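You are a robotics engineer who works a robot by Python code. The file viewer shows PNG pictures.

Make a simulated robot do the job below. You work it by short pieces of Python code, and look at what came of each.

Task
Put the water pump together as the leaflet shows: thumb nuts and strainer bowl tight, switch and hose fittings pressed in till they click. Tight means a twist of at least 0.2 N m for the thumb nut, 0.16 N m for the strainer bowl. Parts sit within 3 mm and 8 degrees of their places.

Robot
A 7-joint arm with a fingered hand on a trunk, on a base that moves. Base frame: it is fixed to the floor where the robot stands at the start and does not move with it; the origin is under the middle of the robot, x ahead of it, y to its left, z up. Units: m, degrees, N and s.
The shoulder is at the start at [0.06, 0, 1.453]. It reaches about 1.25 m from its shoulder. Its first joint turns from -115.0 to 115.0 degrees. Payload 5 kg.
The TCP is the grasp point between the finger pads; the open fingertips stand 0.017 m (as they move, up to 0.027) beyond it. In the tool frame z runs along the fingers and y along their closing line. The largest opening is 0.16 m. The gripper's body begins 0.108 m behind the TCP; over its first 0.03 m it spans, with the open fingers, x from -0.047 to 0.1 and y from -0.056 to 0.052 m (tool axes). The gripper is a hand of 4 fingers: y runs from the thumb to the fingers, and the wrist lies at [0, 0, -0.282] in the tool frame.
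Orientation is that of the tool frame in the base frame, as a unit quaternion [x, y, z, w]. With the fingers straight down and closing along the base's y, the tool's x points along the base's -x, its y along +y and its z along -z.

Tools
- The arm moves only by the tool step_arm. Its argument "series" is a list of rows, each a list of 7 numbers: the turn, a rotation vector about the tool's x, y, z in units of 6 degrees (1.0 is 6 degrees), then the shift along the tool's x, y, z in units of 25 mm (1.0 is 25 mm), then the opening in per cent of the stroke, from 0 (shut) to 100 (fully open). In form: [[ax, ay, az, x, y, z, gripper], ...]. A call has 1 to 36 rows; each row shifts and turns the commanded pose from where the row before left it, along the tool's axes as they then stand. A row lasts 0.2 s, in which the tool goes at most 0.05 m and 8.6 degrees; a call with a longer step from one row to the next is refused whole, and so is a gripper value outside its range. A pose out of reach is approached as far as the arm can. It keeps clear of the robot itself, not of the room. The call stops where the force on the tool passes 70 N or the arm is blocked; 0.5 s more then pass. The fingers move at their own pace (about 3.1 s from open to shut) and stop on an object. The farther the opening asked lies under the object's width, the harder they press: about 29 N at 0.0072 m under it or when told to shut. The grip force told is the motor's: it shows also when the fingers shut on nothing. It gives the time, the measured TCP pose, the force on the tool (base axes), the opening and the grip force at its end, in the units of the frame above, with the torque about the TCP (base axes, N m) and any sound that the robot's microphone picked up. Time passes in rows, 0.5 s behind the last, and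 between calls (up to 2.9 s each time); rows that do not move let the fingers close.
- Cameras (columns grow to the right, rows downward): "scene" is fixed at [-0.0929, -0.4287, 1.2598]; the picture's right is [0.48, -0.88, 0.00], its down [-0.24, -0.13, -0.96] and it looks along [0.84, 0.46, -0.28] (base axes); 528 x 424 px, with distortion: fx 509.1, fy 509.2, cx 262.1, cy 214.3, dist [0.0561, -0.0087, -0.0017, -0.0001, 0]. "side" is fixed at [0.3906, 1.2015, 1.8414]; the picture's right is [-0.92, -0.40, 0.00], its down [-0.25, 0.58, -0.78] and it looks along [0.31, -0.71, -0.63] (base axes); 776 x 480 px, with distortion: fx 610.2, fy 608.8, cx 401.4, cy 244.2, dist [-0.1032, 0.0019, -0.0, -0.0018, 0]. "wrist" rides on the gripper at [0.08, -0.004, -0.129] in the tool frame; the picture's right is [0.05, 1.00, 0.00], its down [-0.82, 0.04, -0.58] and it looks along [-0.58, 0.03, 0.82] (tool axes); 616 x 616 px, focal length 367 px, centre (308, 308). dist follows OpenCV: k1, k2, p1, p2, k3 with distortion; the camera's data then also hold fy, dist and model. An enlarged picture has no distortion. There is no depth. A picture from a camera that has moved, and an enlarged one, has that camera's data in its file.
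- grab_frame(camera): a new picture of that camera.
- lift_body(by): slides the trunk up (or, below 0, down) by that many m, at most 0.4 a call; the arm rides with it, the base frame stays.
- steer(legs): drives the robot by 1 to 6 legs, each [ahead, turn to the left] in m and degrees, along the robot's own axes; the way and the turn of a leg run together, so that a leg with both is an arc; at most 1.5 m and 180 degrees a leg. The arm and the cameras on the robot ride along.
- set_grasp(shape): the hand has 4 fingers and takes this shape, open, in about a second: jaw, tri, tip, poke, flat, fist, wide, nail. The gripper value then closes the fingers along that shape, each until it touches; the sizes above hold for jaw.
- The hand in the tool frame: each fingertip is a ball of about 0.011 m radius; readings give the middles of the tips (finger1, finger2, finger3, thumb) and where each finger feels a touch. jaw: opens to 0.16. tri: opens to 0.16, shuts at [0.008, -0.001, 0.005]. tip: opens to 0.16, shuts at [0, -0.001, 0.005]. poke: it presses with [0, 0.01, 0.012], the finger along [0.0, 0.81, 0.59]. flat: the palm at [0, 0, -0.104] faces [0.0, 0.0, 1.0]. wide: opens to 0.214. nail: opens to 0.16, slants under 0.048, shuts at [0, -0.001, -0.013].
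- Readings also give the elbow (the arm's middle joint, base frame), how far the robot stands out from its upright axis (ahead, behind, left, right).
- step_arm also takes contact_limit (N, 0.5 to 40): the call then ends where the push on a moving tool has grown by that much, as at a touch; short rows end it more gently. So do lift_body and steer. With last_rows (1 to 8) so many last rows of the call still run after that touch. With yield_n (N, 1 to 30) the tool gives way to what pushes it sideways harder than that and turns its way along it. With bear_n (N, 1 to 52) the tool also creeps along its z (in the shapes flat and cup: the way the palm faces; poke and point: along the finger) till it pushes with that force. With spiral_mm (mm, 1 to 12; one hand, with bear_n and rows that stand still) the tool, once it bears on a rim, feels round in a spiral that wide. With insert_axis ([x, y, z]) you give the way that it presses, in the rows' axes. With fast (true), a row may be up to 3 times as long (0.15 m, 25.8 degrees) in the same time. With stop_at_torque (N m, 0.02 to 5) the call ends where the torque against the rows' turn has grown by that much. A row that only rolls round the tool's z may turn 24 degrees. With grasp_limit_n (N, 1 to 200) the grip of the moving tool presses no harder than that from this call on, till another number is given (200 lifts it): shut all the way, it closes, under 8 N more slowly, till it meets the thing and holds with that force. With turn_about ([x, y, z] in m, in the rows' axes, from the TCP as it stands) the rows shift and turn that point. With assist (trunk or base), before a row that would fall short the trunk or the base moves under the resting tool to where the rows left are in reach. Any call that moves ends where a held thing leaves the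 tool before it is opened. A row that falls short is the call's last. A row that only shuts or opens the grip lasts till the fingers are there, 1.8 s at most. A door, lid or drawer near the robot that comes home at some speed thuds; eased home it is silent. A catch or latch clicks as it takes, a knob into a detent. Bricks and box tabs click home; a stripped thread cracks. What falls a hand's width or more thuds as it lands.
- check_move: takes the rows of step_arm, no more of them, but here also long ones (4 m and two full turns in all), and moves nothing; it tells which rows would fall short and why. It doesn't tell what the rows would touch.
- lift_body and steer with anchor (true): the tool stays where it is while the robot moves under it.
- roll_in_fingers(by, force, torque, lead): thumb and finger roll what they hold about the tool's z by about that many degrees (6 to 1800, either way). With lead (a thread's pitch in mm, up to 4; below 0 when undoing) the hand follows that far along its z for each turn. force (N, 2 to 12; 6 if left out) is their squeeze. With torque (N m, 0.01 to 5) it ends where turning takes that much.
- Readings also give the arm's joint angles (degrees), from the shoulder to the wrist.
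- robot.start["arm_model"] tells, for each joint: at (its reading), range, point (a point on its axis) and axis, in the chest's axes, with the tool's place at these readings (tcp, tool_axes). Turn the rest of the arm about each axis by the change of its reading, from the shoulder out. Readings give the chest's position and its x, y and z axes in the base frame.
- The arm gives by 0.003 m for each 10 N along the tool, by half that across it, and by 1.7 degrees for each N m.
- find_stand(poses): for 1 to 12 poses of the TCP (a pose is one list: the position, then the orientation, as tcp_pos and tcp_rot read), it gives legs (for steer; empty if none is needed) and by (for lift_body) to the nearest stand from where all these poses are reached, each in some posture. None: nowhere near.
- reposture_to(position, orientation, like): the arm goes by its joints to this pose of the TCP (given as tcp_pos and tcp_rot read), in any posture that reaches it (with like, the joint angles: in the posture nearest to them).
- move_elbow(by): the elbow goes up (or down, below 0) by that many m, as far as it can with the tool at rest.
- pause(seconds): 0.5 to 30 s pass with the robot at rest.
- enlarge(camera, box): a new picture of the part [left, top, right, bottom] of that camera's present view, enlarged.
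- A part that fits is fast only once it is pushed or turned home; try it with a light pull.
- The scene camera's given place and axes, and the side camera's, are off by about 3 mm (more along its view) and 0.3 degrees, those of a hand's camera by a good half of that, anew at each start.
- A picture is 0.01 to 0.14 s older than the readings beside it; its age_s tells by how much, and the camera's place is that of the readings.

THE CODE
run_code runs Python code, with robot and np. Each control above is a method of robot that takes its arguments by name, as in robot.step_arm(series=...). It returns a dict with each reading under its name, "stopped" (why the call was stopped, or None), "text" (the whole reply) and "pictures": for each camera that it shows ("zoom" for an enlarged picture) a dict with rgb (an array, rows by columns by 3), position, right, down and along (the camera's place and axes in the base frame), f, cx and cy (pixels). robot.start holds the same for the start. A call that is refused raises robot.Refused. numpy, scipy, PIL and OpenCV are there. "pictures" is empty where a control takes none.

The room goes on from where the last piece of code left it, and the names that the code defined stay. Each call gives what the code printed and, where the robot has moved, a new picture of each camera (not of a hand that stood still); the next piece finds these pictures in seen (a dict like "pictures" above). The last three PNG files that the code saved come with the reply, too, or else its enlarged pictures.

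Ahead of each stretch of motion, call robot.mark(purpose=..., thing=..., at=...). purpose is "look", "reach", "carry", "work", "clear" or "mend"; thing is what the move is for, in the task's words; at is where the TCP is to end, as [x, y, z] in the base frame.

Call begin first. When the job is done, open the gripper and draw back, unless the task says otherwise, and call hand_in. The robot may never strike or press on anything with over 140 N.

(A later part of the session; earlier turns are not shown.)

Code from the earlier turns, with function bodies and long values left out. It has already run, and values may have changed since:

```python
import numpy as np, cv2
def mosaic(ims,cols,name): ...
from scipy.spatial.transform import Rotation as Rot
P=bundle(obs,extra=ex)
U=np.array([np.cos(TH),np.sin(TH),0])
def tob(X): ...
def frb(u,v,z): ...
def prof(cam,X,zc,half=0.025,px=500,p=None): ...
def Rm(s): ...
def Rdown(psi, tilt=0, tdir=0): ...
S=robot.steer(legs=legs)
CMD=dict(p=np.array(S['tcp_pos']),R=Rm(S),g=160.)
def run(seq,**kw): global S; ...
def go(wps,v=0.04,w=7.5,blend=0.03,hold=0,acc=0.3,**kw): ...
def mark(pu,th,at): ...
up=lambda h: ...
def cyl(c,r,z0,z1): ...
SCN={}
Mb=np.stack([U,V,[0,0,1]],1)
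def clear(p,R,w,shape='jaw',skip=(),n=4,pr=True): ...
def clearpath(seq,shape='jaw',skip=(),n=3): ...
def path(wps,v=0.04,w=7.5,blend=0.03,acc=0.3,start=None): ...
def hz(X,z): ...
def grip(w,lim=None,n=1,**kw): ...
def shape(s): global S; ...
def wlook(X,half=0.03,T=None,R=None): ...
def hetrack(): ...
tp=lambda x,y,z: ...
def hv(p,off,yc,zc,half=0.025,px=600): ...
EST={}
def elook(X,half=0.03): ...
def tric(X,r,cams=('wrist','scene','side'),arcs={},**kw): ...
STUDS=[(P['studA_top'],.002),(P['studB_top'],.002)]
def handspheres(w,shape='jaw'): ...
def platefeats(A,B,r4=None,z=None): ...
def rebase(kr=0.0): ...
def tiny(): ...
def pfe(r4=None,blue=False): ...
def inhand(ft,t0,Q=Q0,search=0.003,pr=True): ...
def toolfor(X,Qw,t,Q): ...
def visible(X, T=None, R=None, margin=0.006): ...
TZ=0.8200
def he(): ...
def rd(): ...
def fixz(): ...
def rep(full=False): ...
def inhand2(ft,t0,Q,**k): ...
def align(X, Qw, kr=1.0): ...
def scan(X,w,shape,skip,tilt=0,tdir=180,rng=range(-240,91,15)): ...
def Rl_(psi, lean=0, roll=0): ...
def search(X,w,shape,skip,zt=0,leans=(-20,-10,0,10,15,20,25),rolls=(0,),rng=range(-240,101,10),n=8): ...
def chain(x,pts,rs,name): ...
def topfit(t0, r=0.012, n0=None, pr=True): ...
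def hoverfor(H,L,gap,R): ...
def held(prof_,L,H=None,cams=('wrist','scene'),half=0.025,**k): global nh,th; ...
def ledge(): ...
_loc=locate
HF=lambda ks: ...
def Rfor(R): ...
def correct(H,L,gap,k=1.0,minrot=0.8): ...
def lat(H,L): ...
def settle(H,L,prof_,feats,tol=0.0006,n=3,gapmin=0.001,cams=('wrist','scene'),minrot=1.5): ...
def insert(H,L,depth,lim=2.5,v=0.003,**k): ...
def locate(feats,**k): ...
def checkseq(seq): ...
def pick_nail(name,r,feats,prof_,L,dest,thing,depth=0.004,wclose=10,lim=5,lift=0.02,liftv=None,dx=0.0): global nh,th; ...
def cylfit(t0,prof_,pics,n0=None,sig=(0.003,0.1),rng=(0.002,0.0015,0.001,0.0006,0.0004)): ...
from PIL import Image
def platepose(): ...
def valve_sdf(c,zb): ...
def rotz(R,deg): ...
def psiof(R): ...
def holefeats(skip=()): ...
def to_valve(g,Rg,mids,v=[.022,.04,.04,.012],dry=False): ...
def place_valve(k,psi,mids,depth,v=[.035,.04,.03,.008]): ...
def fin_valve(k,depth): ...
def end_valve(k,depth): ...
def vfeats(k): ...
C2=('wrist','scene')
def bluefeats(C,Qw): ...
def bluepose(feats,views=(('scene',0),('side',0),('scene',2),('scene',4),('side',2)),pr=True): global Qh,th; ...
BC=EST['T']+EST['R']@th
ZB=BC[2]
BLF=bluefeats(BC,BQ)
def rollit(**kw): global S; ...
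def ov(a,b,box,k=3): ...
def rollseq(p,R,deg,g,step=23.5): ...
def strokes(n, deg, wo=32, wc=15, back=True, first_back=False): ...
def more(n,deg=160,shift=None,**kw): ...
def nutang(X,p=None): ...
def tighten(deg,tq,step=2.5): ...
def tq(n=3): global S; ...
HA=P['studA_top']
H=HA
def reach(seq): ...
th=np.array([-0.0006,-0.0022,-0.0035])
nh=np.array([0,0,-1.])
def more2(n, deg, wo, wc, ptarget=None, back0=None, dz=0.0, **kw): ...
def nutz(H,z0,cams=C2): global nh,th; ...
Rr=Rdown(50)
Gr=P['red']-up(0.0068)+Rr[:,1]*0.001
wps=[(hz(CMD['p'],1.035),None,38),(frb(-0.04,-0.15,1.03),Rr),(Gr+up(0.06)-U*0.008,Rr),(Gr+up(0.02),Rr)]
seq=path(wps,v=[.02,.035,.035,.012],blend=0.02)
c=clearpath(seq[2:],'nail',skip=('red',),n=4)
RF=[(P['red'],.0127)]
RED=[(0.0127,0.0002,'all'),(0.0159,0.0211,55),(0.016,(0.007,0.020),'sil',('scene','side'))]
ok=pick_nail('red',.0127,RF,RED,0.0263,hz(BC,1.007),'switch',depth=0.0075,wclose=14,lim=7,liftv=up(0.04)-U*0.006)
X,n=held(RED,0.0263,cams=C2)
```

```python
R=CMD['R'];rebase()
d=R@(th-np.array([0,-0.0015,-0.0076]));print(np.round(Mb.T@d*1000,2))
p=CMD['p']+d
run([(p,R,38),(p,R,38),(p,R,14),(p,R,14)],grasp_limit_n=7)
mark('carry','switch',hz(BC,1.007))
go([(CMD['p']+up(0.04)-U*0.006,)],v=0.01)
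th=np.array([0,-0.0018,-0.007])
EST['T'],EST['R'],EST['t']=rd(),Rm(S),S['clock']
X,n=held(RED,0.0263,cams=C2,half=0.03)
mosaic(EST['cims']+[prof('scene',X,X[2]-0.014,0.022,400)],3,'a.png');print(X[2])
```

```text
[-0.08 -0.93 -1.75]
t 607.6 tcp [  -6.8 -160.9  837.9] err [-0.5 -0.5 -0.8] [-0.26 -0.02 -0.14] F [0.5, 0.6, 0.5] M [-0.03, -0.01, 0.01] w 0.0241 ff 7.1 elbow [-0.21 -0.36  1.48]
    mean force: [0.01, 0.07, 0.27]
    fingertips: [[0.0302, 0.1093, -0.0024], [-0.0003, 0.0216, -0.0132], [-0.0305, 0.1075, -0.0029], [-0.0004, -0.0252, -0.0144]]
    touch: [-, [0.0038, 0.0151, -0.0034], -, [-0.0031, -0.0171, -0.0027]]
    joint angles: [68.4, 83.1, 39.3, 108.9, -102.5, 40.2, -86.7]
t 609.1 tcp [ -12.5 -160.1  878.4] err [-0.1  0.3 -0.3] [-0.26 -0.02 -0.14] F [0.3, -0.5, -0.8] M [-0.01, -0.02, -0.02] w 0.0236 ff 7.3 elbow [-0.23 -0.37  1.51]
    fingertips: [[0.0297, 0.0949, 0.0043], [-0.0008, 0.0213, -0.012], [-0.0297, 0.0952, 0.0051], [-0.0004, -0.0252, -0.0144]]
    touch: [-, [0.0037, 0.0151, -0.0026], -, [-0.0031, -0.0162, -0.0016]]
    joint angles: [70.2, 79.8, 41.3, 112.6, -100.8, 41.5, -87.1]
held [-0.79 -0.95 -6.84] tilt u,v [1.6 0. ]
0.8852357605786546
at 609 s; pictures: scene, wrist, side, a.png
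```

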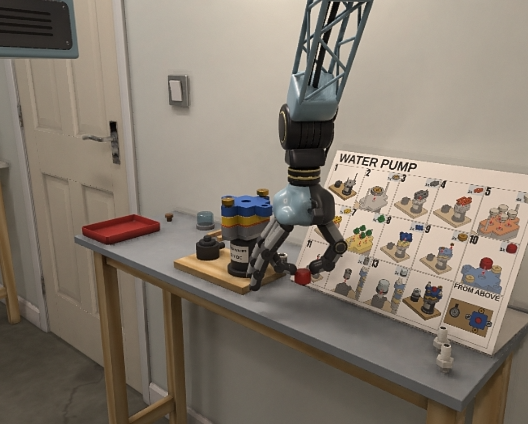

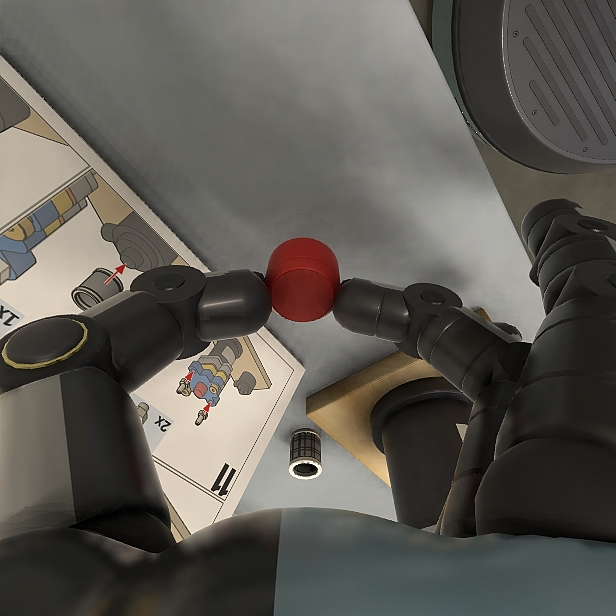

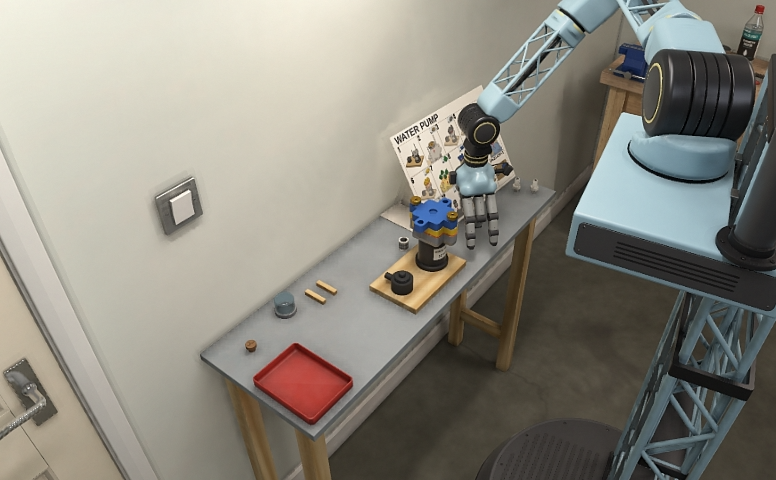

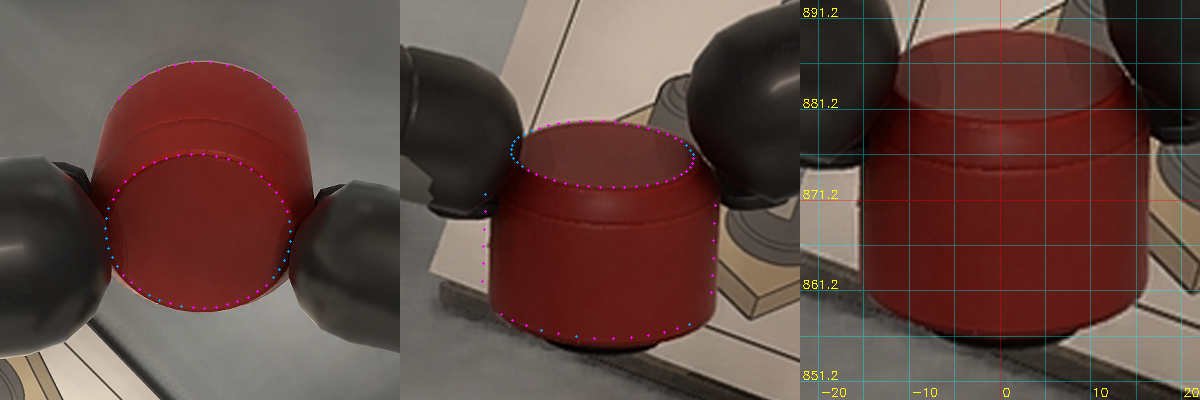

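```python
del SCN['red']
EST['ims']=[]
NB=[tric(f[0],f[1],cams=('scene','side')) for f in BLF[2:]]
print([np.round(Mb.T@(x-f[0])*1000,2) for x,f in zip(NB,BLF[2:])]);mosaic(EST['ims'],6,'b.png')
H=hz(np.mean(NB,0),ZB);L=0.027
Rp=Rfor(rotz(CMD['R'],-15));Rp=Rot.from_matrix([Rp,rotz(CMD['R'],-15)]).mean().as_matrix();Tn=hoverfor(H,L,0.006,Rp)
wps=[(frb(-0.02,-0.165,0.99),None),(frb(-0.015,-0.12,1.05),None),(hz(Tn,1.048),Rp),(Tn,Rp)]
seq=path(wps,v=[.035,.03,.025,.008],blend=0.018);c=clearpath(seq,'nail',n=4);print(len(seq),c)
m=min(min(SCN[k](np.array([tob(p+R@(th-nh*L))]))[0] for k in('bluep','nutA','nutB','stack')) for p,R,g in seq[:-4]);print(m)
assert c[0][0]>8 and m>0.02 and reach(seq)
run(seq)
SF=[(hz(HA,1.0075),.0036),(hz(NB[1],ZB),.0074),(hz(NB[2],ZB),.0074),(hz(P['studB_top'],1.0075),.0036)]
print([visible(f[0]) for f in SF])
tiny()
```

```text
tri [  0.83   1.22 992.14] res [0.09 0.09] r [np.float64(10.14), np.float64(10.25)] tool [-131.55   93.44 -114.45]
  tri [  0.74  53.16 992.19] res [0.07 0.07] r [np.float64(7.14), np.float64(7.25)] tool [-171.21  126.99 -114.73]
  tri [  0.94 -50.65 992.16] res [0.06 0.06] r [np.float64(7.14), np.float64(7.21)] tool [ -91.98   59.92 -114.24]
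[array([ 1.3 ,  0.52, -0.2 ]), array([ 1.39,  0.47, -0.19]), array([ 1.25,  0.66, -0.15])]
16 [(27.4, 'nutB', 'th_2', 15), (27.5, 'bluep', 'f2_2', 15), (28.6, 'nutA', 'f2_2', 15), (34.9, 'flange', 'f3_1', 0)]
0.03372806445641752
t 612.7 tcp [  -0.6    0.7 1019.2] err [-0.7 -0.7  0.7] [ 0.29 -0.27  0.07] F [-0.5, 0.8, -0.7] M [0.0, 0.01, -0.03] w 0.0235 ff 6.9 elbow [-0.17 -0.29  1.62]
    fingertips: [[0.0297, 0.0949, 0.0043], [-0.0008, 0.0213, -0.012], [-0.0297, 0.0952, 0.0051], [-0.0004, -0.0252, -0.0144]]
    touch: [-, [0.0033, 0.0145, -0.0035], -, [-0.0019, -0.0173, -0.0023]]
    joint angles: [59.9, 68.0, 51.8, 125.1, -93.0, 46.5, -56.1]
[True, False, True, False]
at 613 s; pictures: scene, wrist, side, b.png, z.png
```

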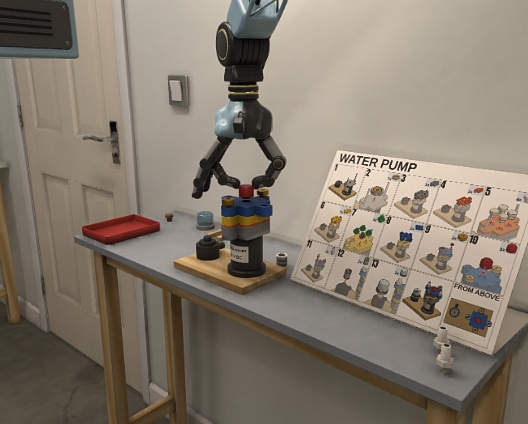

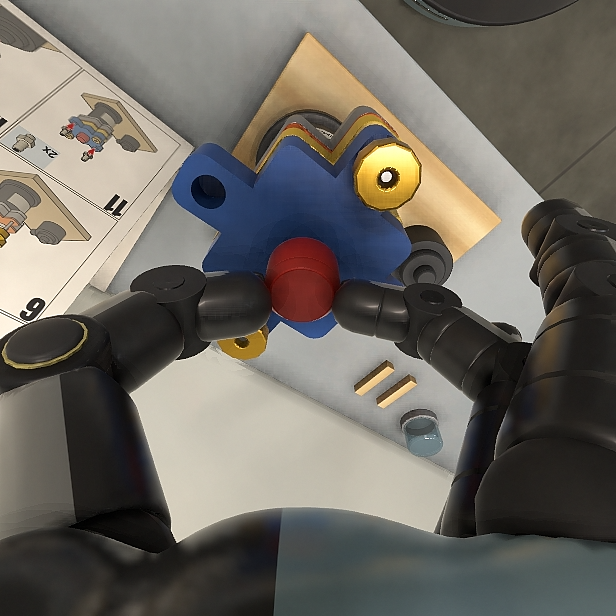

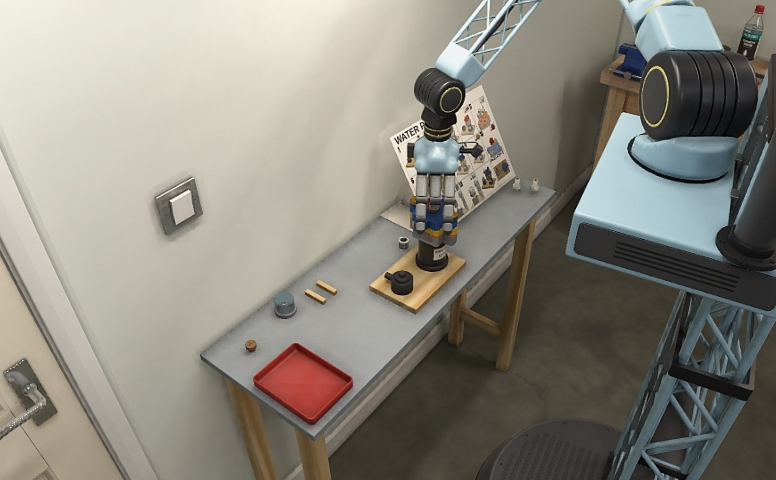

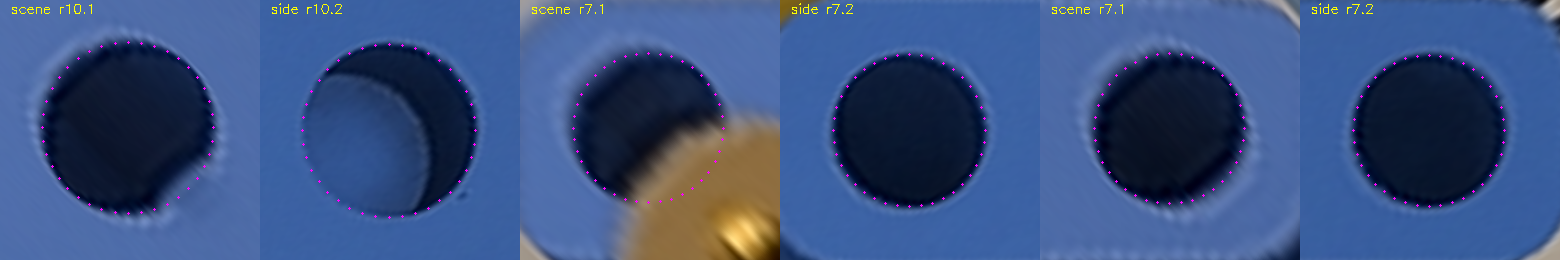

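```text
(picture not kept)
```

```python
SF=[STUDS[0],(hz(NB[2],ZB),.0074),(hz(NB[1],ZB),.0074)]
RED2=RED+[(0.0095,0.0268,50,('scene',))]
locate(SF);ims=EST['ims'];X,n=held(RED2,L,H,cams=C2,half=0.03)
mosaic(EST['cims']+[prof('scene',H,1.005,0.025,400)],3,'a.png');mosaic(ims,3,'b.png')
```

```text
EST [   0.08    0.63 1017.19] -cmd [-0.01 -0.75 -1.3 ] -read [ 0.7 -0.1 -2. ] rot-cmd [ 0.27 -0.25  0.16] res 0.03 r [2.0, 7.4]
held [ 0.39 -0.85 -8.93] tilt u,v [ 0.1 -0.4] bottom-hole [-0.77 -1.34  6.77]
at 613 s; pictures: a.png, b.png
```

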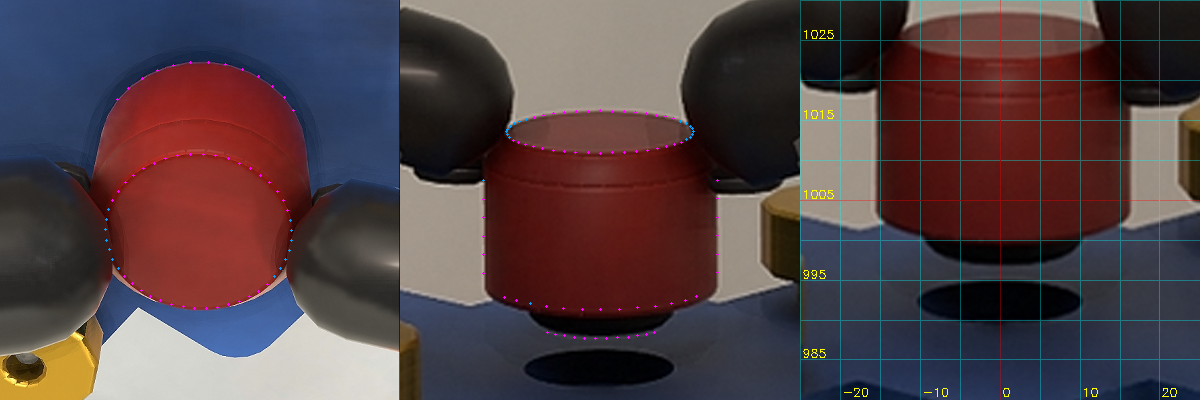

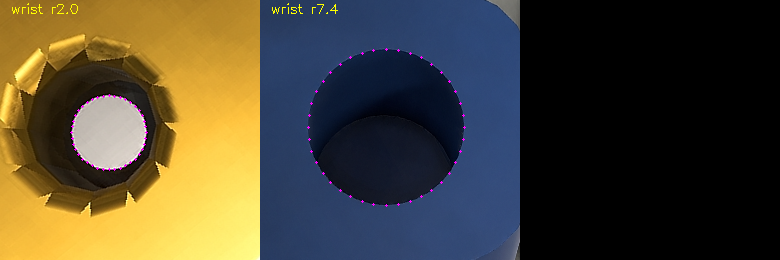

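```python
T,R=EST['T'],EST['R'];rebase();e=T+R@(th-nh*L)-H
a=T-np.array([e[0],e[1],0])*0.9
go([(a-up(e[2]*.6),),(a-up(e[2]+0.0065),)],v=[.003,.002],blend=0.0005,contact_limit=4)
if S['stopped']: fixz()
locate(SF);X,n=held(RED,L,H,cams=C2,half=0.03);print('top',X[2])
mosaic(EST['cims']+[prof('scene',H,1.003,0.025,400)],3,'a.png')
```

```text
t 614.8 tcp [  -0.5    1.  1007.2] err [-1.2 -0.9  3.3] [ 0.29 -0.27  0.07] F [-1.4, 1.0, -1.4] M [0.0, 0.02, -0.01] w 0.0235 ff 6.7 elbow [-0.16 -0.29  1.61]
    fingertips: [[0.0297, 0.0949, 0.0043], [-0.0008, 0.0213, -0.012], [-0.0297, 0.0952, 0.0051], [-0.0004, -0.0252, -0.0144]]
    touch: [-, [0.0026, 0.0148, -0.0026], -, [-0.0012, -0.016, -0.0019]]
    joint angles: [59.1, 68.8, 50.7, 124.5, -94.1, 46.0, -55.4]
    heard: snap
    stopped in row 7: the force on the tool changed by as much as was asked; the commanded pose now lies on the row's line, as far along as the tool got
EST [   0.5     1.5  1005.97] -cmd [-0.28 -0.33 -1.23] -read [ 1.   0.5 -1.2] rot-cmd [ 0.29 -0.21  0.16] res 0.03 r [2.0, 7.4]
held [ 0.18 -0.58 -8.65] tilt u,v [-0.   0.3] bottom-hole [-0.28 -0.44 -4.73]
top 1.0146156110233018
at 615 s; pictures: scene, wrist, side, a.png
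```

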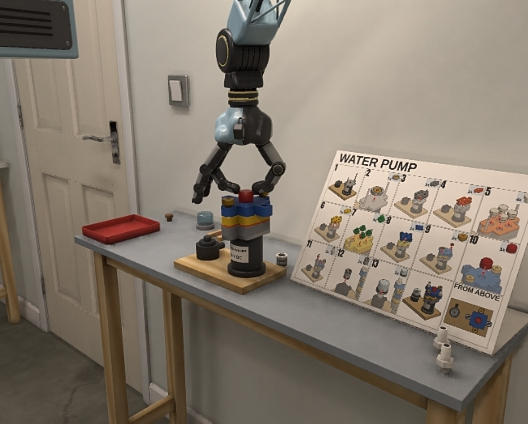

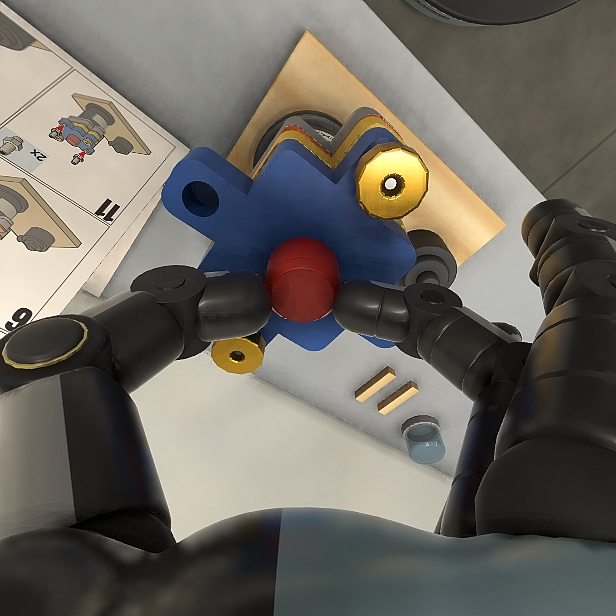

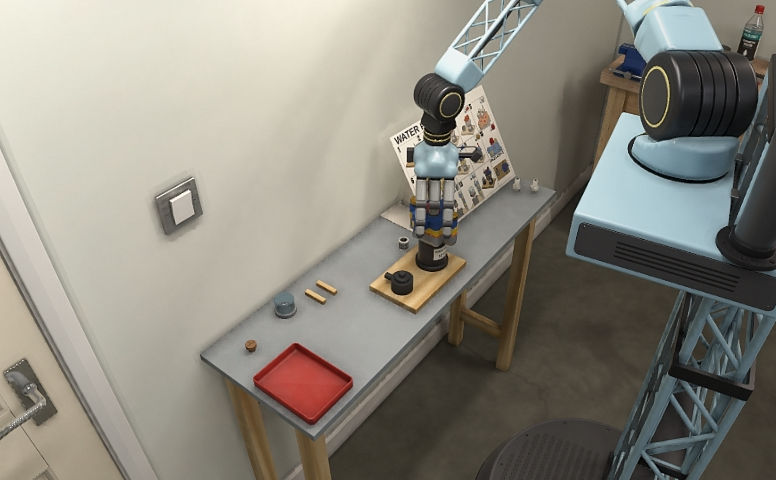

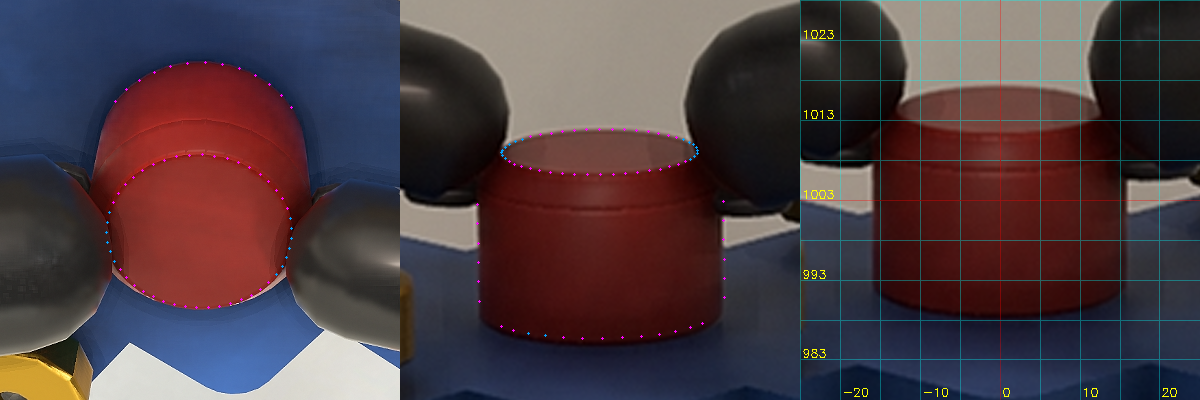

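```python
rebase()
mark('work','switch',CMD['p']+up(0.002))
def pulltest(d=0.004,lim=3,step=0.0005):
    p,R=CMD['p'],CMD['R'];n=int(round(d/step))
    run([(p+up(step*i),R,CMD['g']) for i in range(1,n+1)],contact_limit=lim)
pulltest()
if S['stopped']: fixz()
locate(SF);X,n=held(RED,L,H,cams=C2,half=0.03);print('top',X[2])
mosaic(EST['cims']+[prof('scene',H,1.003,0.025,400)],3,'a.png')
```

```text
t 616.1 tcp [  -0.     1.7 1008.9] err [-0.5  0.2 -1.1] [ 0.19 -0.31  0.07] F [0.3, 0.0, 1.2] M [-0.02, -0.02, 0.0] w 0.0232 ff 7.8 elbow [-0.17 -0.29  1.61]
    fingertips: [[0.0297, 0.0949, 0.0043], [0.0, 0.0225, -0.0123], [-0.0297, 0.0952, 0.0051], [-0.0004, -0.0252, -0.0144]]
    touch: [-, [0.0029, 0.0154, -0.0024], -, [-0.0023, -0.016, -0.0022]]
    joint angles: [59.1, 68.7, 50.7, 124.6, -94.2, 46.0, -55.3]
    stopped in row 4: the force on the tool changed by as much as was asked; the commanded pose now lies on the row's line, as far along as the tool got
EST [   0.67    1.27 1006.86] -cmd [ 0.17 -0.23 -2.04] -read [ 0.7 -0.4 -2. ] rot-cmd [ 0.19 -0.29  0.15] res 0.02 r [2.0, 7.4]
held [ 0.21 -0.28 -7.74] tilt u,v [-0.1  0.3] bottom-hole [-0.29 -0.43 -4.74]
top 1.014599566289794
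at 616 s; pictures: scene, wrist, side, a.png
```

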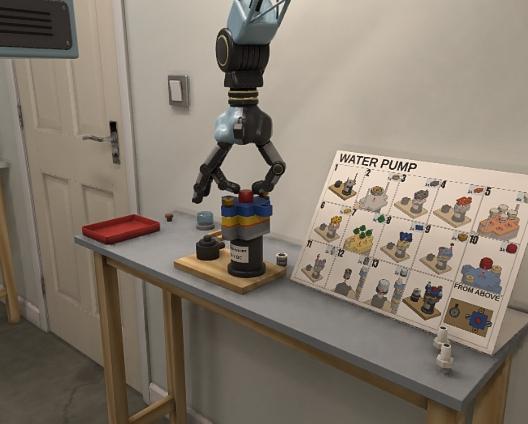

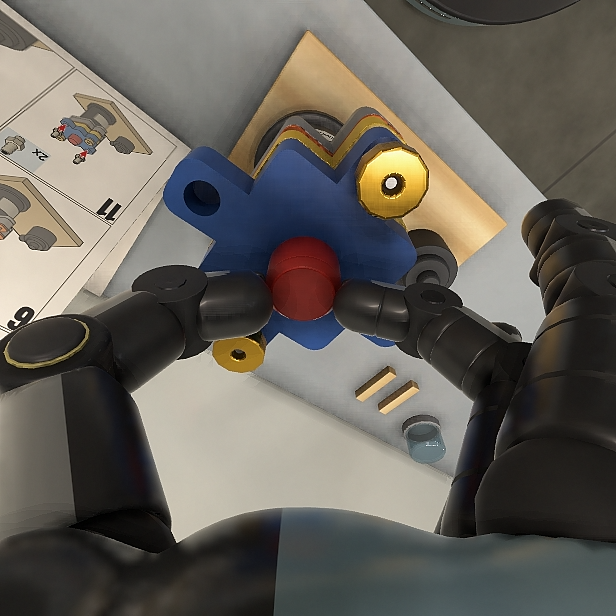

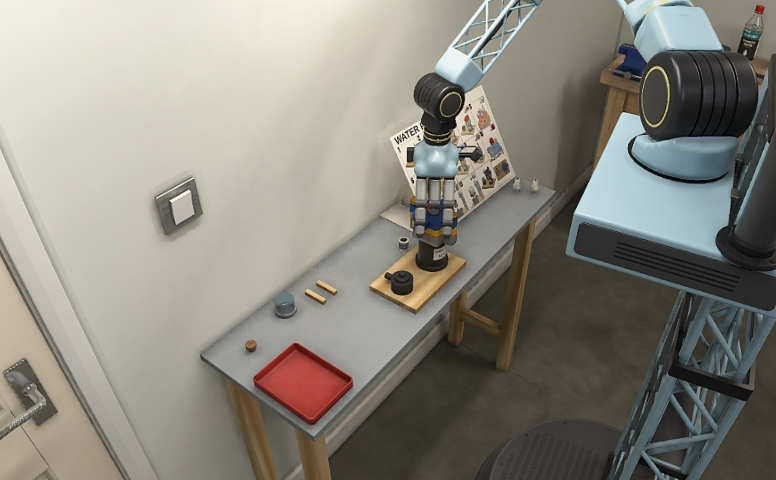

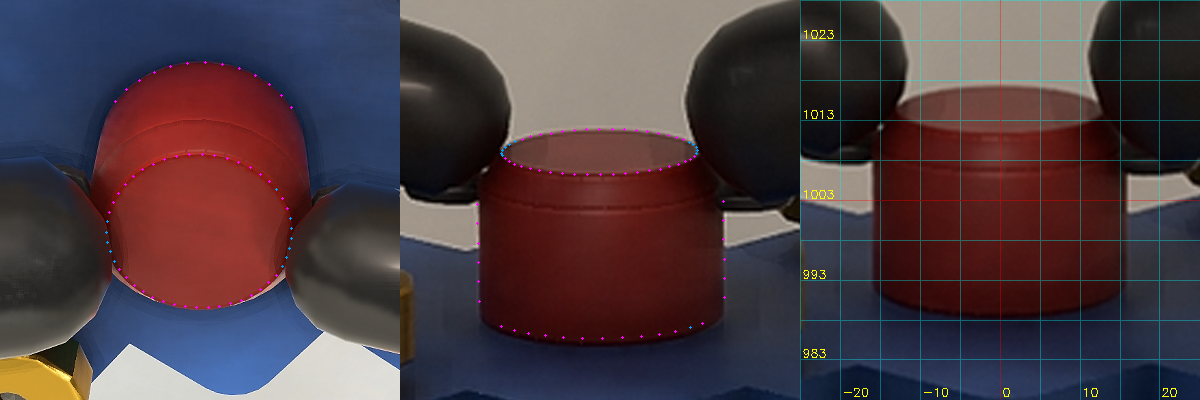

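```python
print(S['clock'],S['shape'],S['grip_width'])
rebase()
mark('clear','switch',CMD['p']+up(0.04))
grip(38,200,n=1)
SCN['switch']=cyl(tob(H),.016,ZB,1.0146)
FH={'L':hz(NB[1],ZB),'R':hz(NB[2],ZB)}
for k in('fit1','fit2'):
    c=tob(P[k]);f1,f2=cyl(c,.0073,TZ,0.8626),cyl(c,.0123,0.8297,0.8397);SCN[k]=(lambda a,b:(lambda X:np.minimum(a(X),b(X))))(f1,f2)
for nme,skip in (('fit2',('fit2',)),('fit1',('fit1','fit2'))):
    for shp,z,w in (('nail',0.8626-0.0045,20),('nail',0.8397-0.0045,28),('tip',0.853,26),('tip',0.840,31)):
        print(nme,shp,z);search(hz(P[nme],z),w,shp,skip=skip+('table',),leans=(0,),rolls=(0,),rng=range(-60,101,10),n=3)
for k in FH:
    for shp,z,w in (('nail',ZB+0.033-0.0045,14),('tip',ZB+0.0235,24),('tip',ZB+0.0105,31)):
        print(k,shp,[(psi,clear(hz(FH[k],z),Rdown(psi),w,shp,n=1)[0][:2]) for psi in (-20,0,20,40,60,90,120)])
tiny()
```

```text
616.1 nail 0.0232
t 617.6 tcp [  -0.     1.7 1008.5] err [-0.7  0.4  1.6] [ 0.29 -0.27  0.07] F [0.2, -0.7, -0.2] M [0.0, 0.03, -0.01] w 0.0374 ff 0.0 elbow [-0.17 -0.29  1.61]
    mean force: [-0.02, 0.17, 0.22]
    fingertips: [[0.0302, 0.1251, -0.0149], [-0.0002, 0.0293, -0.012], [-0.0305, 0.1217, -0.0128], [-0.0004, -0.0318, -0.014]]
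    joint angles: [59.1, 68.7, 50.7, 124.5, -94.1, 46.0, -55.4]
fit2 nail 0.8581000000000001
   (30, 0, 0, [(38.6, 'fit1', 'th_2'), (71.3, 'leafbase', 'th_1')])
   (20, 0, 0, [(37.1, 'fit1', 'f2_2'), (77.1, 'leafbase', 'th_1')])
   (40, 0, 0, [(34.9, 'fit1', 'th_2'), (64.9, 'leaflet', 'th_1')])
fit2 nail 0.8352
   (30, 0, 0, [(35.2, 'fit1', 'th_2'), (56.8, 'leafbase', 'th_1')])
   (20, 0, 0, [(33.1, 'fit1', 'f2_2'), (64.0, 'leafbase', 'th_1')])
   (40, 0, 0, [(31.0, 'fit1', 'th_2'), (50.4, 'leafbase', 'th_1')])
fit2 tip 0.853
   (30, 0, 0, [(34.7, 'fit1', 'th_2'), (64.9, 'leaflet', 'th_2')])
   (20, 0, 0, [(33.0, 'fit1', 'f2_2'), (69.0, 'leaflet', 'th_2')])
   (40, 0, 0, [(30.7, 'fit1', 'th_2'), (61.1, 'leaflet', 'th_2')])
fit2 tip 0.84
   (30, 0, 0, [(34.9, 'fit1', 'th_2'), (61.1, 'leaflet', 'th_2')])
   (20, 0, 0, [(33.0, 'fit1', 'f2_2'), (65.8, 'leaflet', 'th_2')])
   (40, 0, 0, [(30.4, 'fit1', 'th_2'), (56.5, 'leaflet', 'th_2')])
fit1 nail 0.8581000000000001
   (10, 0, 0, [(33.4, 'leaflet', 'sq2'), (34.4, 'leafbase', 'sq2')])
   (20, 0, 0, [(33.0, 'leaflet', 'th_1'), (46.9, 'leafbase', 'th_2')])
   (30, 0, 0, [(26.2, 'leaflet', 'th_1'), (44.3, 'leafbase', 'th_2')])
fit1 nail 0.8352
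   (20, 0, 0, [(21.7, 'leaflet', 'th_2'), (26.5, 'leafbase', 'th_1')])
   (10, 0, 0, [(20.8, 'leafbase', 'sq2'), (23.0, 'leaflet', 'sq2')])
   (30, 0, 0, [(14.0, 'leaflet', 'th_1'), (22.3, 'leafbase', 'th_1')])
fit1 tip 0.853
   (10, 0, 0, [(29.2, 'leaflet', 'nail'), (32.1, 'leafbase', 'nail')])
   (20, 0, 0, [(24.9, 'leaflet', 'nail'), (27.8, 'leafbase', 'nail')])
   (0, 0, 0, [(23.4, 'leaflet', 'f3_2'), (34.9, 'leafbase', 'f3_2')])
fit1 tip 0.84
   (10, 0, 0, [(23.3, 'leaflet', 'th_2'), (26.2, 'leafbase', 'th_2')])
   (20, 0, 0, [(18.9, 'leaflet', 'th_2'), (21.8, 'leafbase', 'th_2')])
   (0, 0, 0, [(16.9, 'leaflet', 'f3_2'), (22.5, 'leafbase', 'f3_2')])
L nail [(-20, (11.9, 'switch')), (0, (10.7, 'switch')), (20, (11.8, 'switch')), (40, (16.6, 'switch')), (60, (23.3, 'switch')), (90, (30.2, 'bluep')), (120, (11.5, 'nutA'))]
L tip [(-20, (-0.1, 'switch')), (0, (-3.2, 'switch')), (20, (-0.2, 'switch')), (40, (4.4, 'bluep')), (60, (4.4, 'bluep')), (90, (7.1, 'bluep')), (120, (5.1, 'bluep'))]
L tip [(-20, (-8.5, 'bluep')), (0, (-11.0, 'switch')), (20, (-8.5, 'bluep')), (40, (-8.5, 'bluep')), (60, (-6.6, 'bluep')), (90, (2.6, 'bluep')), (120, (-5.0, 'bluep'))]
R nail [(-20, (13.5, 'switch')), (0, (12.2, 'switch')), (20, (13.5, 'switch')), (40, (15.9, 'nutA')), (60, (12.8, 'nutA')), (90, (30.2, 'bluep')), (120, (23.3, 'switch'))]
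R tip [(-20, (-1.8, 'switch')), (0, (-5.4, 'switch')), (20, (-1.9, 'switch')), (40, (5.0, 'bluep')), (60, (5.0, 'bluep')), (90, (7.0, 'bluep')), (120, (4.4, 'bluep'))]
R tip [(-20, (-9.7, 'switch')), (0, (-14.2, 'switch')), (20, (-9.8, 'switch')), (40, (-8.0, 'bluep')), (60, (-5.5, 'bluep')), (90, (1.7, 'bluep')), (120, (-8.5, 'bluep'))]
at 618 s; pictures: scene, wrist, side, z.png
```

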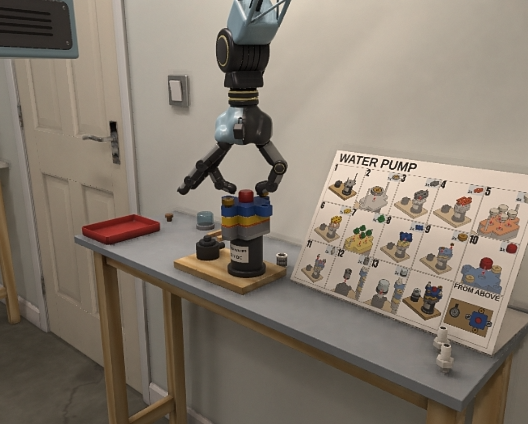

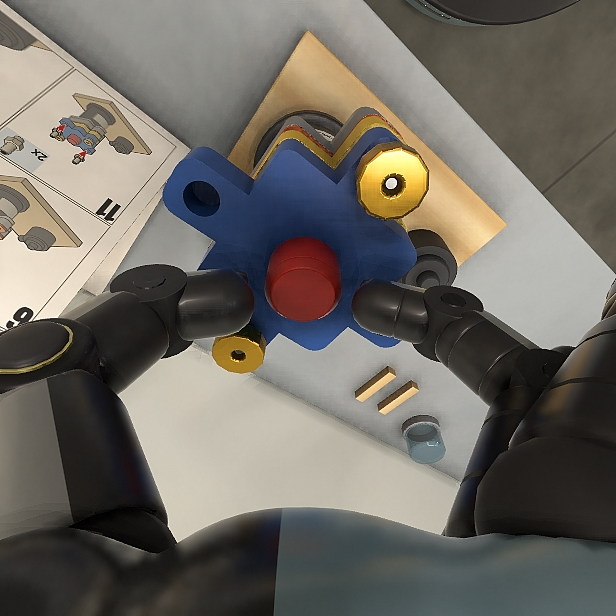

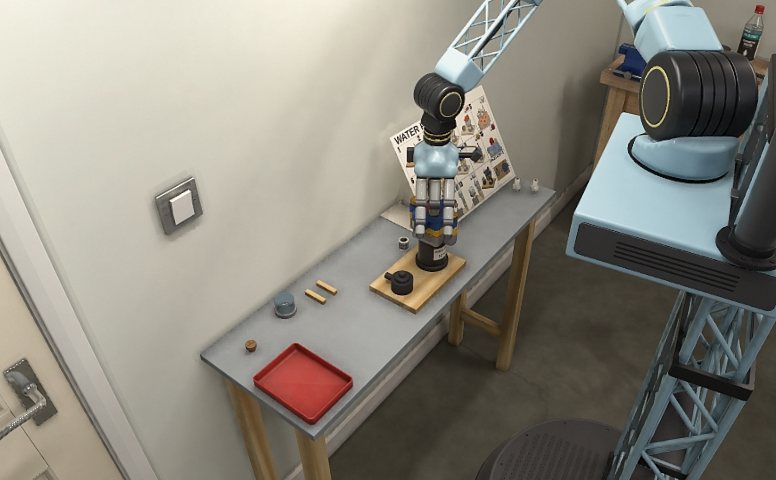

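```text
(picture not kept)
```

```python
ZH=0.8403
for nme,skip,ps in (('fit2',('fit2',),(10.5,70.5)),('fit1',('fit1','fit2'),(6,66))):
    for psi in ps: print(nme,psi,clear(hz(P[nme],ZH-0.0048),Rdown(psi),26,'nail',skip=skip,n=3))
for k in FH: print(k,[(psi,clear(hz(FH[k],ZB+0.0052),Rdown(psi),22,'nail',n=2)) for psi in (75,90,105)])
def fit_sdf(c,zb):
    f1,f2=cyl(c,.0073,zb,zb+.0326),cyl(c,.0123,zb,zb+.010);return lambda X:np.minimum(f1(X),f2(X))
for k in FH: SCN['F'+k]=fit_sdf(tob(FH[k]),ZB)
print('screen');search(P['screen']-up(0.0045),28,'nail',skip=('screen',),leans=(-20,-10,0,10,20),rolls=(-25,-15,-8,0,8,15,25),rng=range(-240,121,10),n=10)
for k in FH: del SCN['F'+k]
r=robot.enlarge(camera='scene',box=[440,288,505,345]);Image.fromarray(r['pictures']['zoom']['rgb']).resize((792,637),Image.BICUBIC).save('a.png')
```

```text
fit2 10.5 [(4.0, 'table', 'sq2'), (29.2, 'fit1', 'f2_2'), (67.2, 'leafbase', 'sq2')]
fit2 70.5 [(17.1, 'table', 'th_2'), (17.2, 'fit1', 'th_2'), (35.2, 'leaflet', 'th_1')]
fit1 6 [(4.0, 'table', 'sq2'), (14.3, 'leafbase', 'sq2'), (16.1, 'leaflet', 'sq2')]
fit1 66 [(-4.0, 'leaflet', 'th_1'), (4.0, 'table', 'sq2'), (17.3, 'leafbase', 'th_2')]
L [(75, [(8.0, 'bluep', 'f2_2'), (16.2, 'nutB', 'th_1')]), (90, [(8.3, 'bluep', 'f2_2'), (23.7, 'nutA', 'sq1')]), (105, [(8.0, 'bluep', 'f2_2'), (8.2, 'nutA', 'sq2')])]
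R [(75, [(7.9, 'bluep', 'f2_2'), (8.1, 'nutA', 'sq2')]), (90, [(8.2, 'bluep', 'f2_2'), (22.7, 'nutA', 'sq1')]), (105, [(7.9, 'bluep', 'th_2'), (14.6, 'nutB', 'th_1')])]
screen
   (-150, 20, -8, [(6.1, 'leaflet', 'f3_0'), (7.7, 'bluep', 'box')])
   (-140, 20, -8, [(4.5, 'stack', 'palm'), (5.0, 'bluep', 'palm')])
   (-140, 20, 0, [(1.7, 'wall', 'wrist'), (3.0, 'table', 'sq2')])
   (-50, -10, 0, [(-1.9, 'bluep', 'cam'), (-1.8, 'nutB', 'cam')])
   (-190, 10, -15, [(2.5, 'bluep', 'box'), (3.1, 'stack', 'box')])
   (-190, 10, -25, [(5.4, 'wall', 'cam'), (6.8, 'leaflet', 'f1_1')])
   (-130, 20, 0, [(-1.5, 'bluep', 'palm'), (-1.5, 'stack', 'palm')])
   (20, -10, -8, [(-2.7, 'stack', 'sq0'), (-0.9, 'flange', 'sq0')])
   (-200, 10, -8, [(-3.7, 'leaflet', 'f1_0'), (-0.2, 'bluep', 'box')])
   (-150, 20, -15, [(-0.8, 'bluep', 'box'), (1.7, 'stack', 'box')])
at 618 s; pictures: a.png
```

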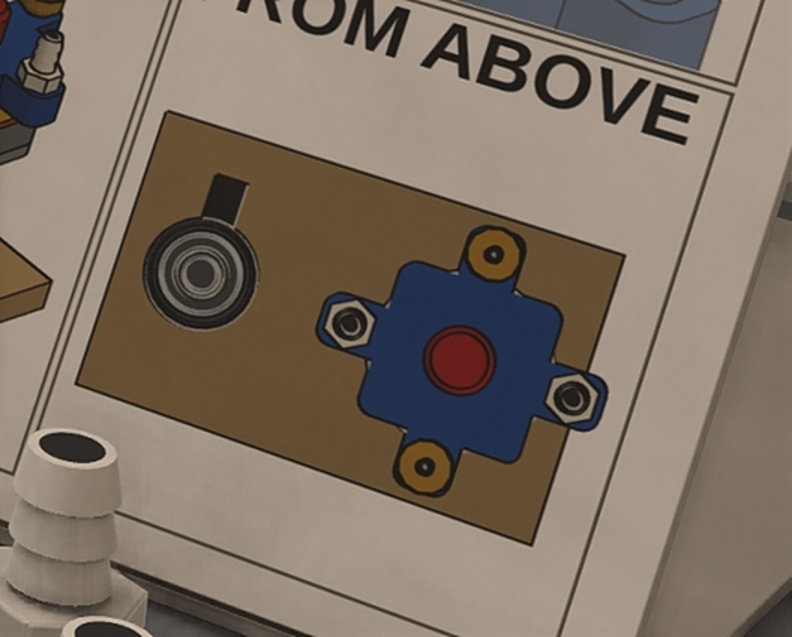

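```python
for k,psi in (('L',62),('L',66),('R',114),('R',118)):
    print(k,psi,clear(hz(FH[k],ZB+0.0052),Rdown(psi),14,'nail',n=3),clear(hz(FH[k],ZB+0.0052),Rdown(psi),24,'nail',n=2))
Rf=Rdown(70.5);Gf=hz(P['fit2'],ZH-0.005)+Rf[:,1]*0.0013
wps=[(hz(CMD['p'],1.045),None,27),(frb(-0.04,-0.22,1.045),Rdown(55)),(hz(Gf,0.93),Rf),(hz(Gf,0.876),Rf)]
seq=path(wps,v=[.02,.04,.04,.012],blend=0.02);c=clearpath([(p,R,38 if i<3 else g) for i,(p,R,g) in enumerate(seq)][1:],'nail',n=4);print(len(seq),c)
# keep the opening till the fingers are above the switch
seq=[(p,R,38 if p[2]<1.03 and i<5 else g) for i,(p,R,g) in enumerate(seq)]
assert c[0][0]>3 and reach(seq)
mark('reach','hose fitting',Gf);run(seq)
FF=[(P['fit2'],.0045),(P['fit1'],.0045)]
T,R=locate(FF);mosaic(EST['ims']+[prof('scene',P['fit2'],0.86,0.04,260)],3,'a.png')
```

```text
L 62 [(6.8, 'bluep', 'f2_2'), (10.5, 'nutB', 'th_1'), (17.1, 'switch', 'th_2')] [(7.2, 'bluep', 'th_2'), (7.2, 'nutB', 'th_1')]
L 66 [(6.9, 'bluep', 'f2_2'), (12.4, 'nutB', 'th_1'), (18.9, 'switch', 'th_2')] [(7.5, 'bluep', 'th_2'), (9.6, 'nutB', 'th_1')]
R 114 [(6.9, 'bluep', 'f2_2'), (10.9, 'nutB', 'th_1'), (18.9, 'switch', 'th_2')] [(7.0, 'bluep', 'th_2'), (8.1, 'nutB', 'th_1')]
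R 118 [(6.8, 'bluep', 'f2_2'), (9.0, 'nutB', 'th_1'), (17.2, 'switch', 'th_2')] [(5.8, 'nutB', 'th_1'), (6.8, 'bluep', 'th_2')]
21 [(11.3, 'switch', 'f2_2', 0), (20.0, 'fit2', 'th_2', 19), (25.3, 'nutA', 'sq2', 3), (27.8, 'nutB', 'th_2', 0)]
t 622.3 tcp [ -53.6 -461.8  876.4] err [-0.4 -1.6  0.4] [ 0.06 -0.41 -0.13] F [1.0, 0.2, -0.1] M [0.04, 0.0, -0.03] w 0.026 ff 0.1 elbow [-0.38 -0.44  1.48]
    fingertips: [[0.0302, 0.1251, -0.0149], [0.0006, 0.0242, -0.0116], [-0.0295, 0.1251, -0.015], [-0.0005, -0.0265, -0.0142]]
    joint angles: [89.7, 83.0, 43.6, 90.6, -80.5, 43.7, -156.6]
EST [ -52.97 -459.82  876.91] -cmd [0.23 0.44 0.91] -read [0.6 2.  0.5] rot-cmd [ 0.05 -0.35 -0.17] res 0.01 r [4.5]
at 622 s; pictures: scene, wrist, side, a.png
```

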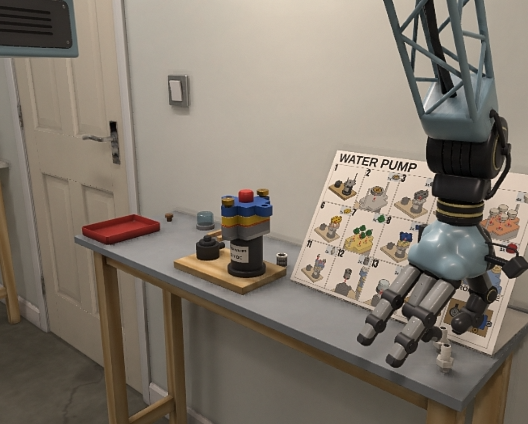

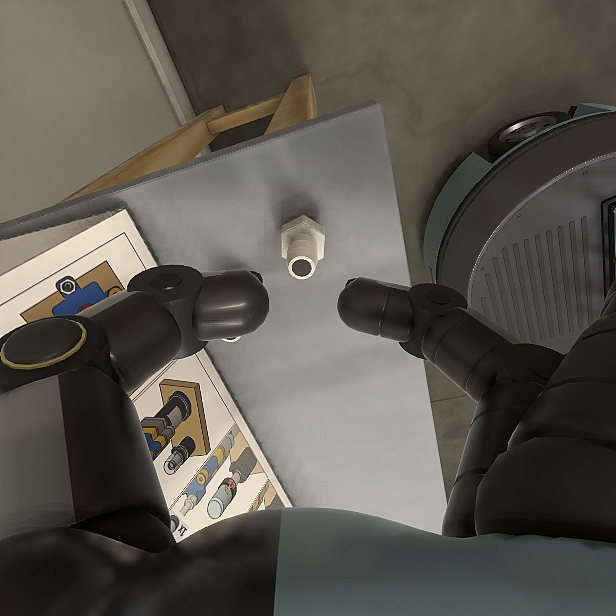

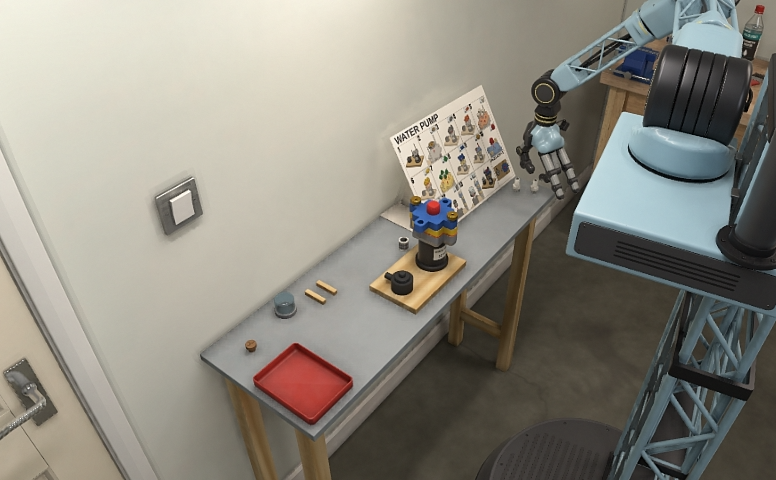

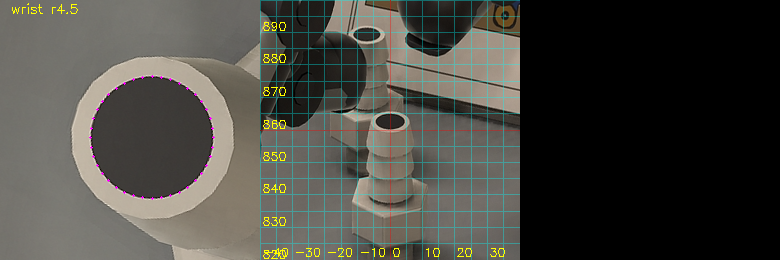

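```python
FIT=[(0.0045,0.0001,'all'),(0.00725,0.007,60),(0.00725,0.014,45),(0.007,(0.037,0.0412),'sil',('scene',))]
LF=0.043
def pick_fit(nme,G,dest):
    global th,nh
    rebase();R=CMD['R']
    go([(hz(G,0.868),R),(G,R)],v=[.005,.005],blend=0.002,contact_limit=3)
    if S['stopped']: fixz();return False
    T,Rr=_loc([(P[nme],.0045)]);e=T-G;print('off',np.round(Rr.T@e*1000,2))
    if np.linalg.norm(e)>0.003: return False
    rebase();p=CMD['p']-e if np.linalg.norm(e)>0.0011 else CMD['p']
    run(([(p,R,CMD['g'])]*2 if np.linalg.norm(e)>0.0011 else [])+[(p,R,0)]*2,grasp_limit_n=7)
    mark('carry','hose fitting',dest)
    go([(CMD['p']+up(0.035)-U*0.003,)],v=0.009)
    th=Rr.T@(P[nme]-p);nh=Rr.T@up(1)
    EST['T'],EST['R'],EST['t']=CMD['p'].copy(),Rm(S),S['clock']
    X,n=held(FIT,LF,cams=('wrist',),half=0.03)
    mosaic(EST['cims']+[prof('scene',X,X[2]-0.02,0.035,400)],2,'a.png')
    return S['finger_force']>3 and not S['stopped']
print(pick_fit('fit2',Gf,FH['L']))
```

```text
t 624.6 tcp [ -54.2 -460.5  836.1] err [-1.  -0.3  0.8] [ 0.06 -0.41 -0.13] F [0.0, -0.1, -0.6] M [0.0, -0.01, 0.02] w 0.026 ff 0.1 elbow [-0.37 -0.44  1.45]
    fingertips: [[0.0302, 0.1251, -0.0149], [0.0006, 0.0242, -0.0116], [-0.0295, 0.1251, -0.015], [-0.0005, -0.0265, -0.0142]]
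    joint angles: [88.5, 86.8, 42.0, 87.1, -82.0, 42.1, -156.8]
EST [ -53.27 -460.64  835.63] -cmd [-0.08 -0.38  0.33] -read [ 0.9 -0.1 -0.5] rot-cmd [-0.01 -0.38 -0.22] res 0.0 r [4.5]
off [ 0.39 -0.05 -0.33]
t 626.1 tcp [ -53.9 -460.4  836.6] err [-0.7  0.3  1. ] [ 0.06 -0.41 -0.13] F [0.2, -1.0, 1.4] M [0.01, 0.0, 0.04] w 0.0168 ff 7.1 elbow [-0.37 -0.44  1.45]
    mean force: [0.29, -0.04, 0.82]
    fingertips: [[0.03, 0.1071, -0.0016], [-0.0001, 0.0183, -0.012], [-0.0301, 0.1068, -0.0027], [-0.0002, -0.023, -0.0144]]
    touch: [-, [0.0018, 0.011, -0.0041], -, [0.0007, -0.0143, -0.0037]]
    joint angles: [88.5, 86.7, 42.0, 87.1, -82.0, 42.1, -156.7]
t 627.6 tcp [ -55.6 -459.8  870.3] err [ 0.7  0.8 -0.3] [ 0.06 -0.41 -0.13] F [0.0, -0.5, 0.1] M [0.03, 0.04, 0.0] w 0.0166 ff 7.6 elbow [-0.38 -0.43  1.48]
    fingertips: [[0.0299, 0.095, 0.0039], [-0.0001, 0.0183, -0.012], [-0.0297, 0.0945, 0.0036], [-0.0007, -0.0219, -0.0139]]
    touch: [-, [0.0024, 0.0109, -0.0027], -, [0.0007, -0.0139, -0.0029]]
    joint angles: [89.8, 83.6, 43.4, 90.4, -81.2, 43.4, -156.3]
held [  0.82  -1.35 -27.12] tilt u,v [0.2 0.2]
True
at 628 s; pictures: scene, wrist, side, a.png
```

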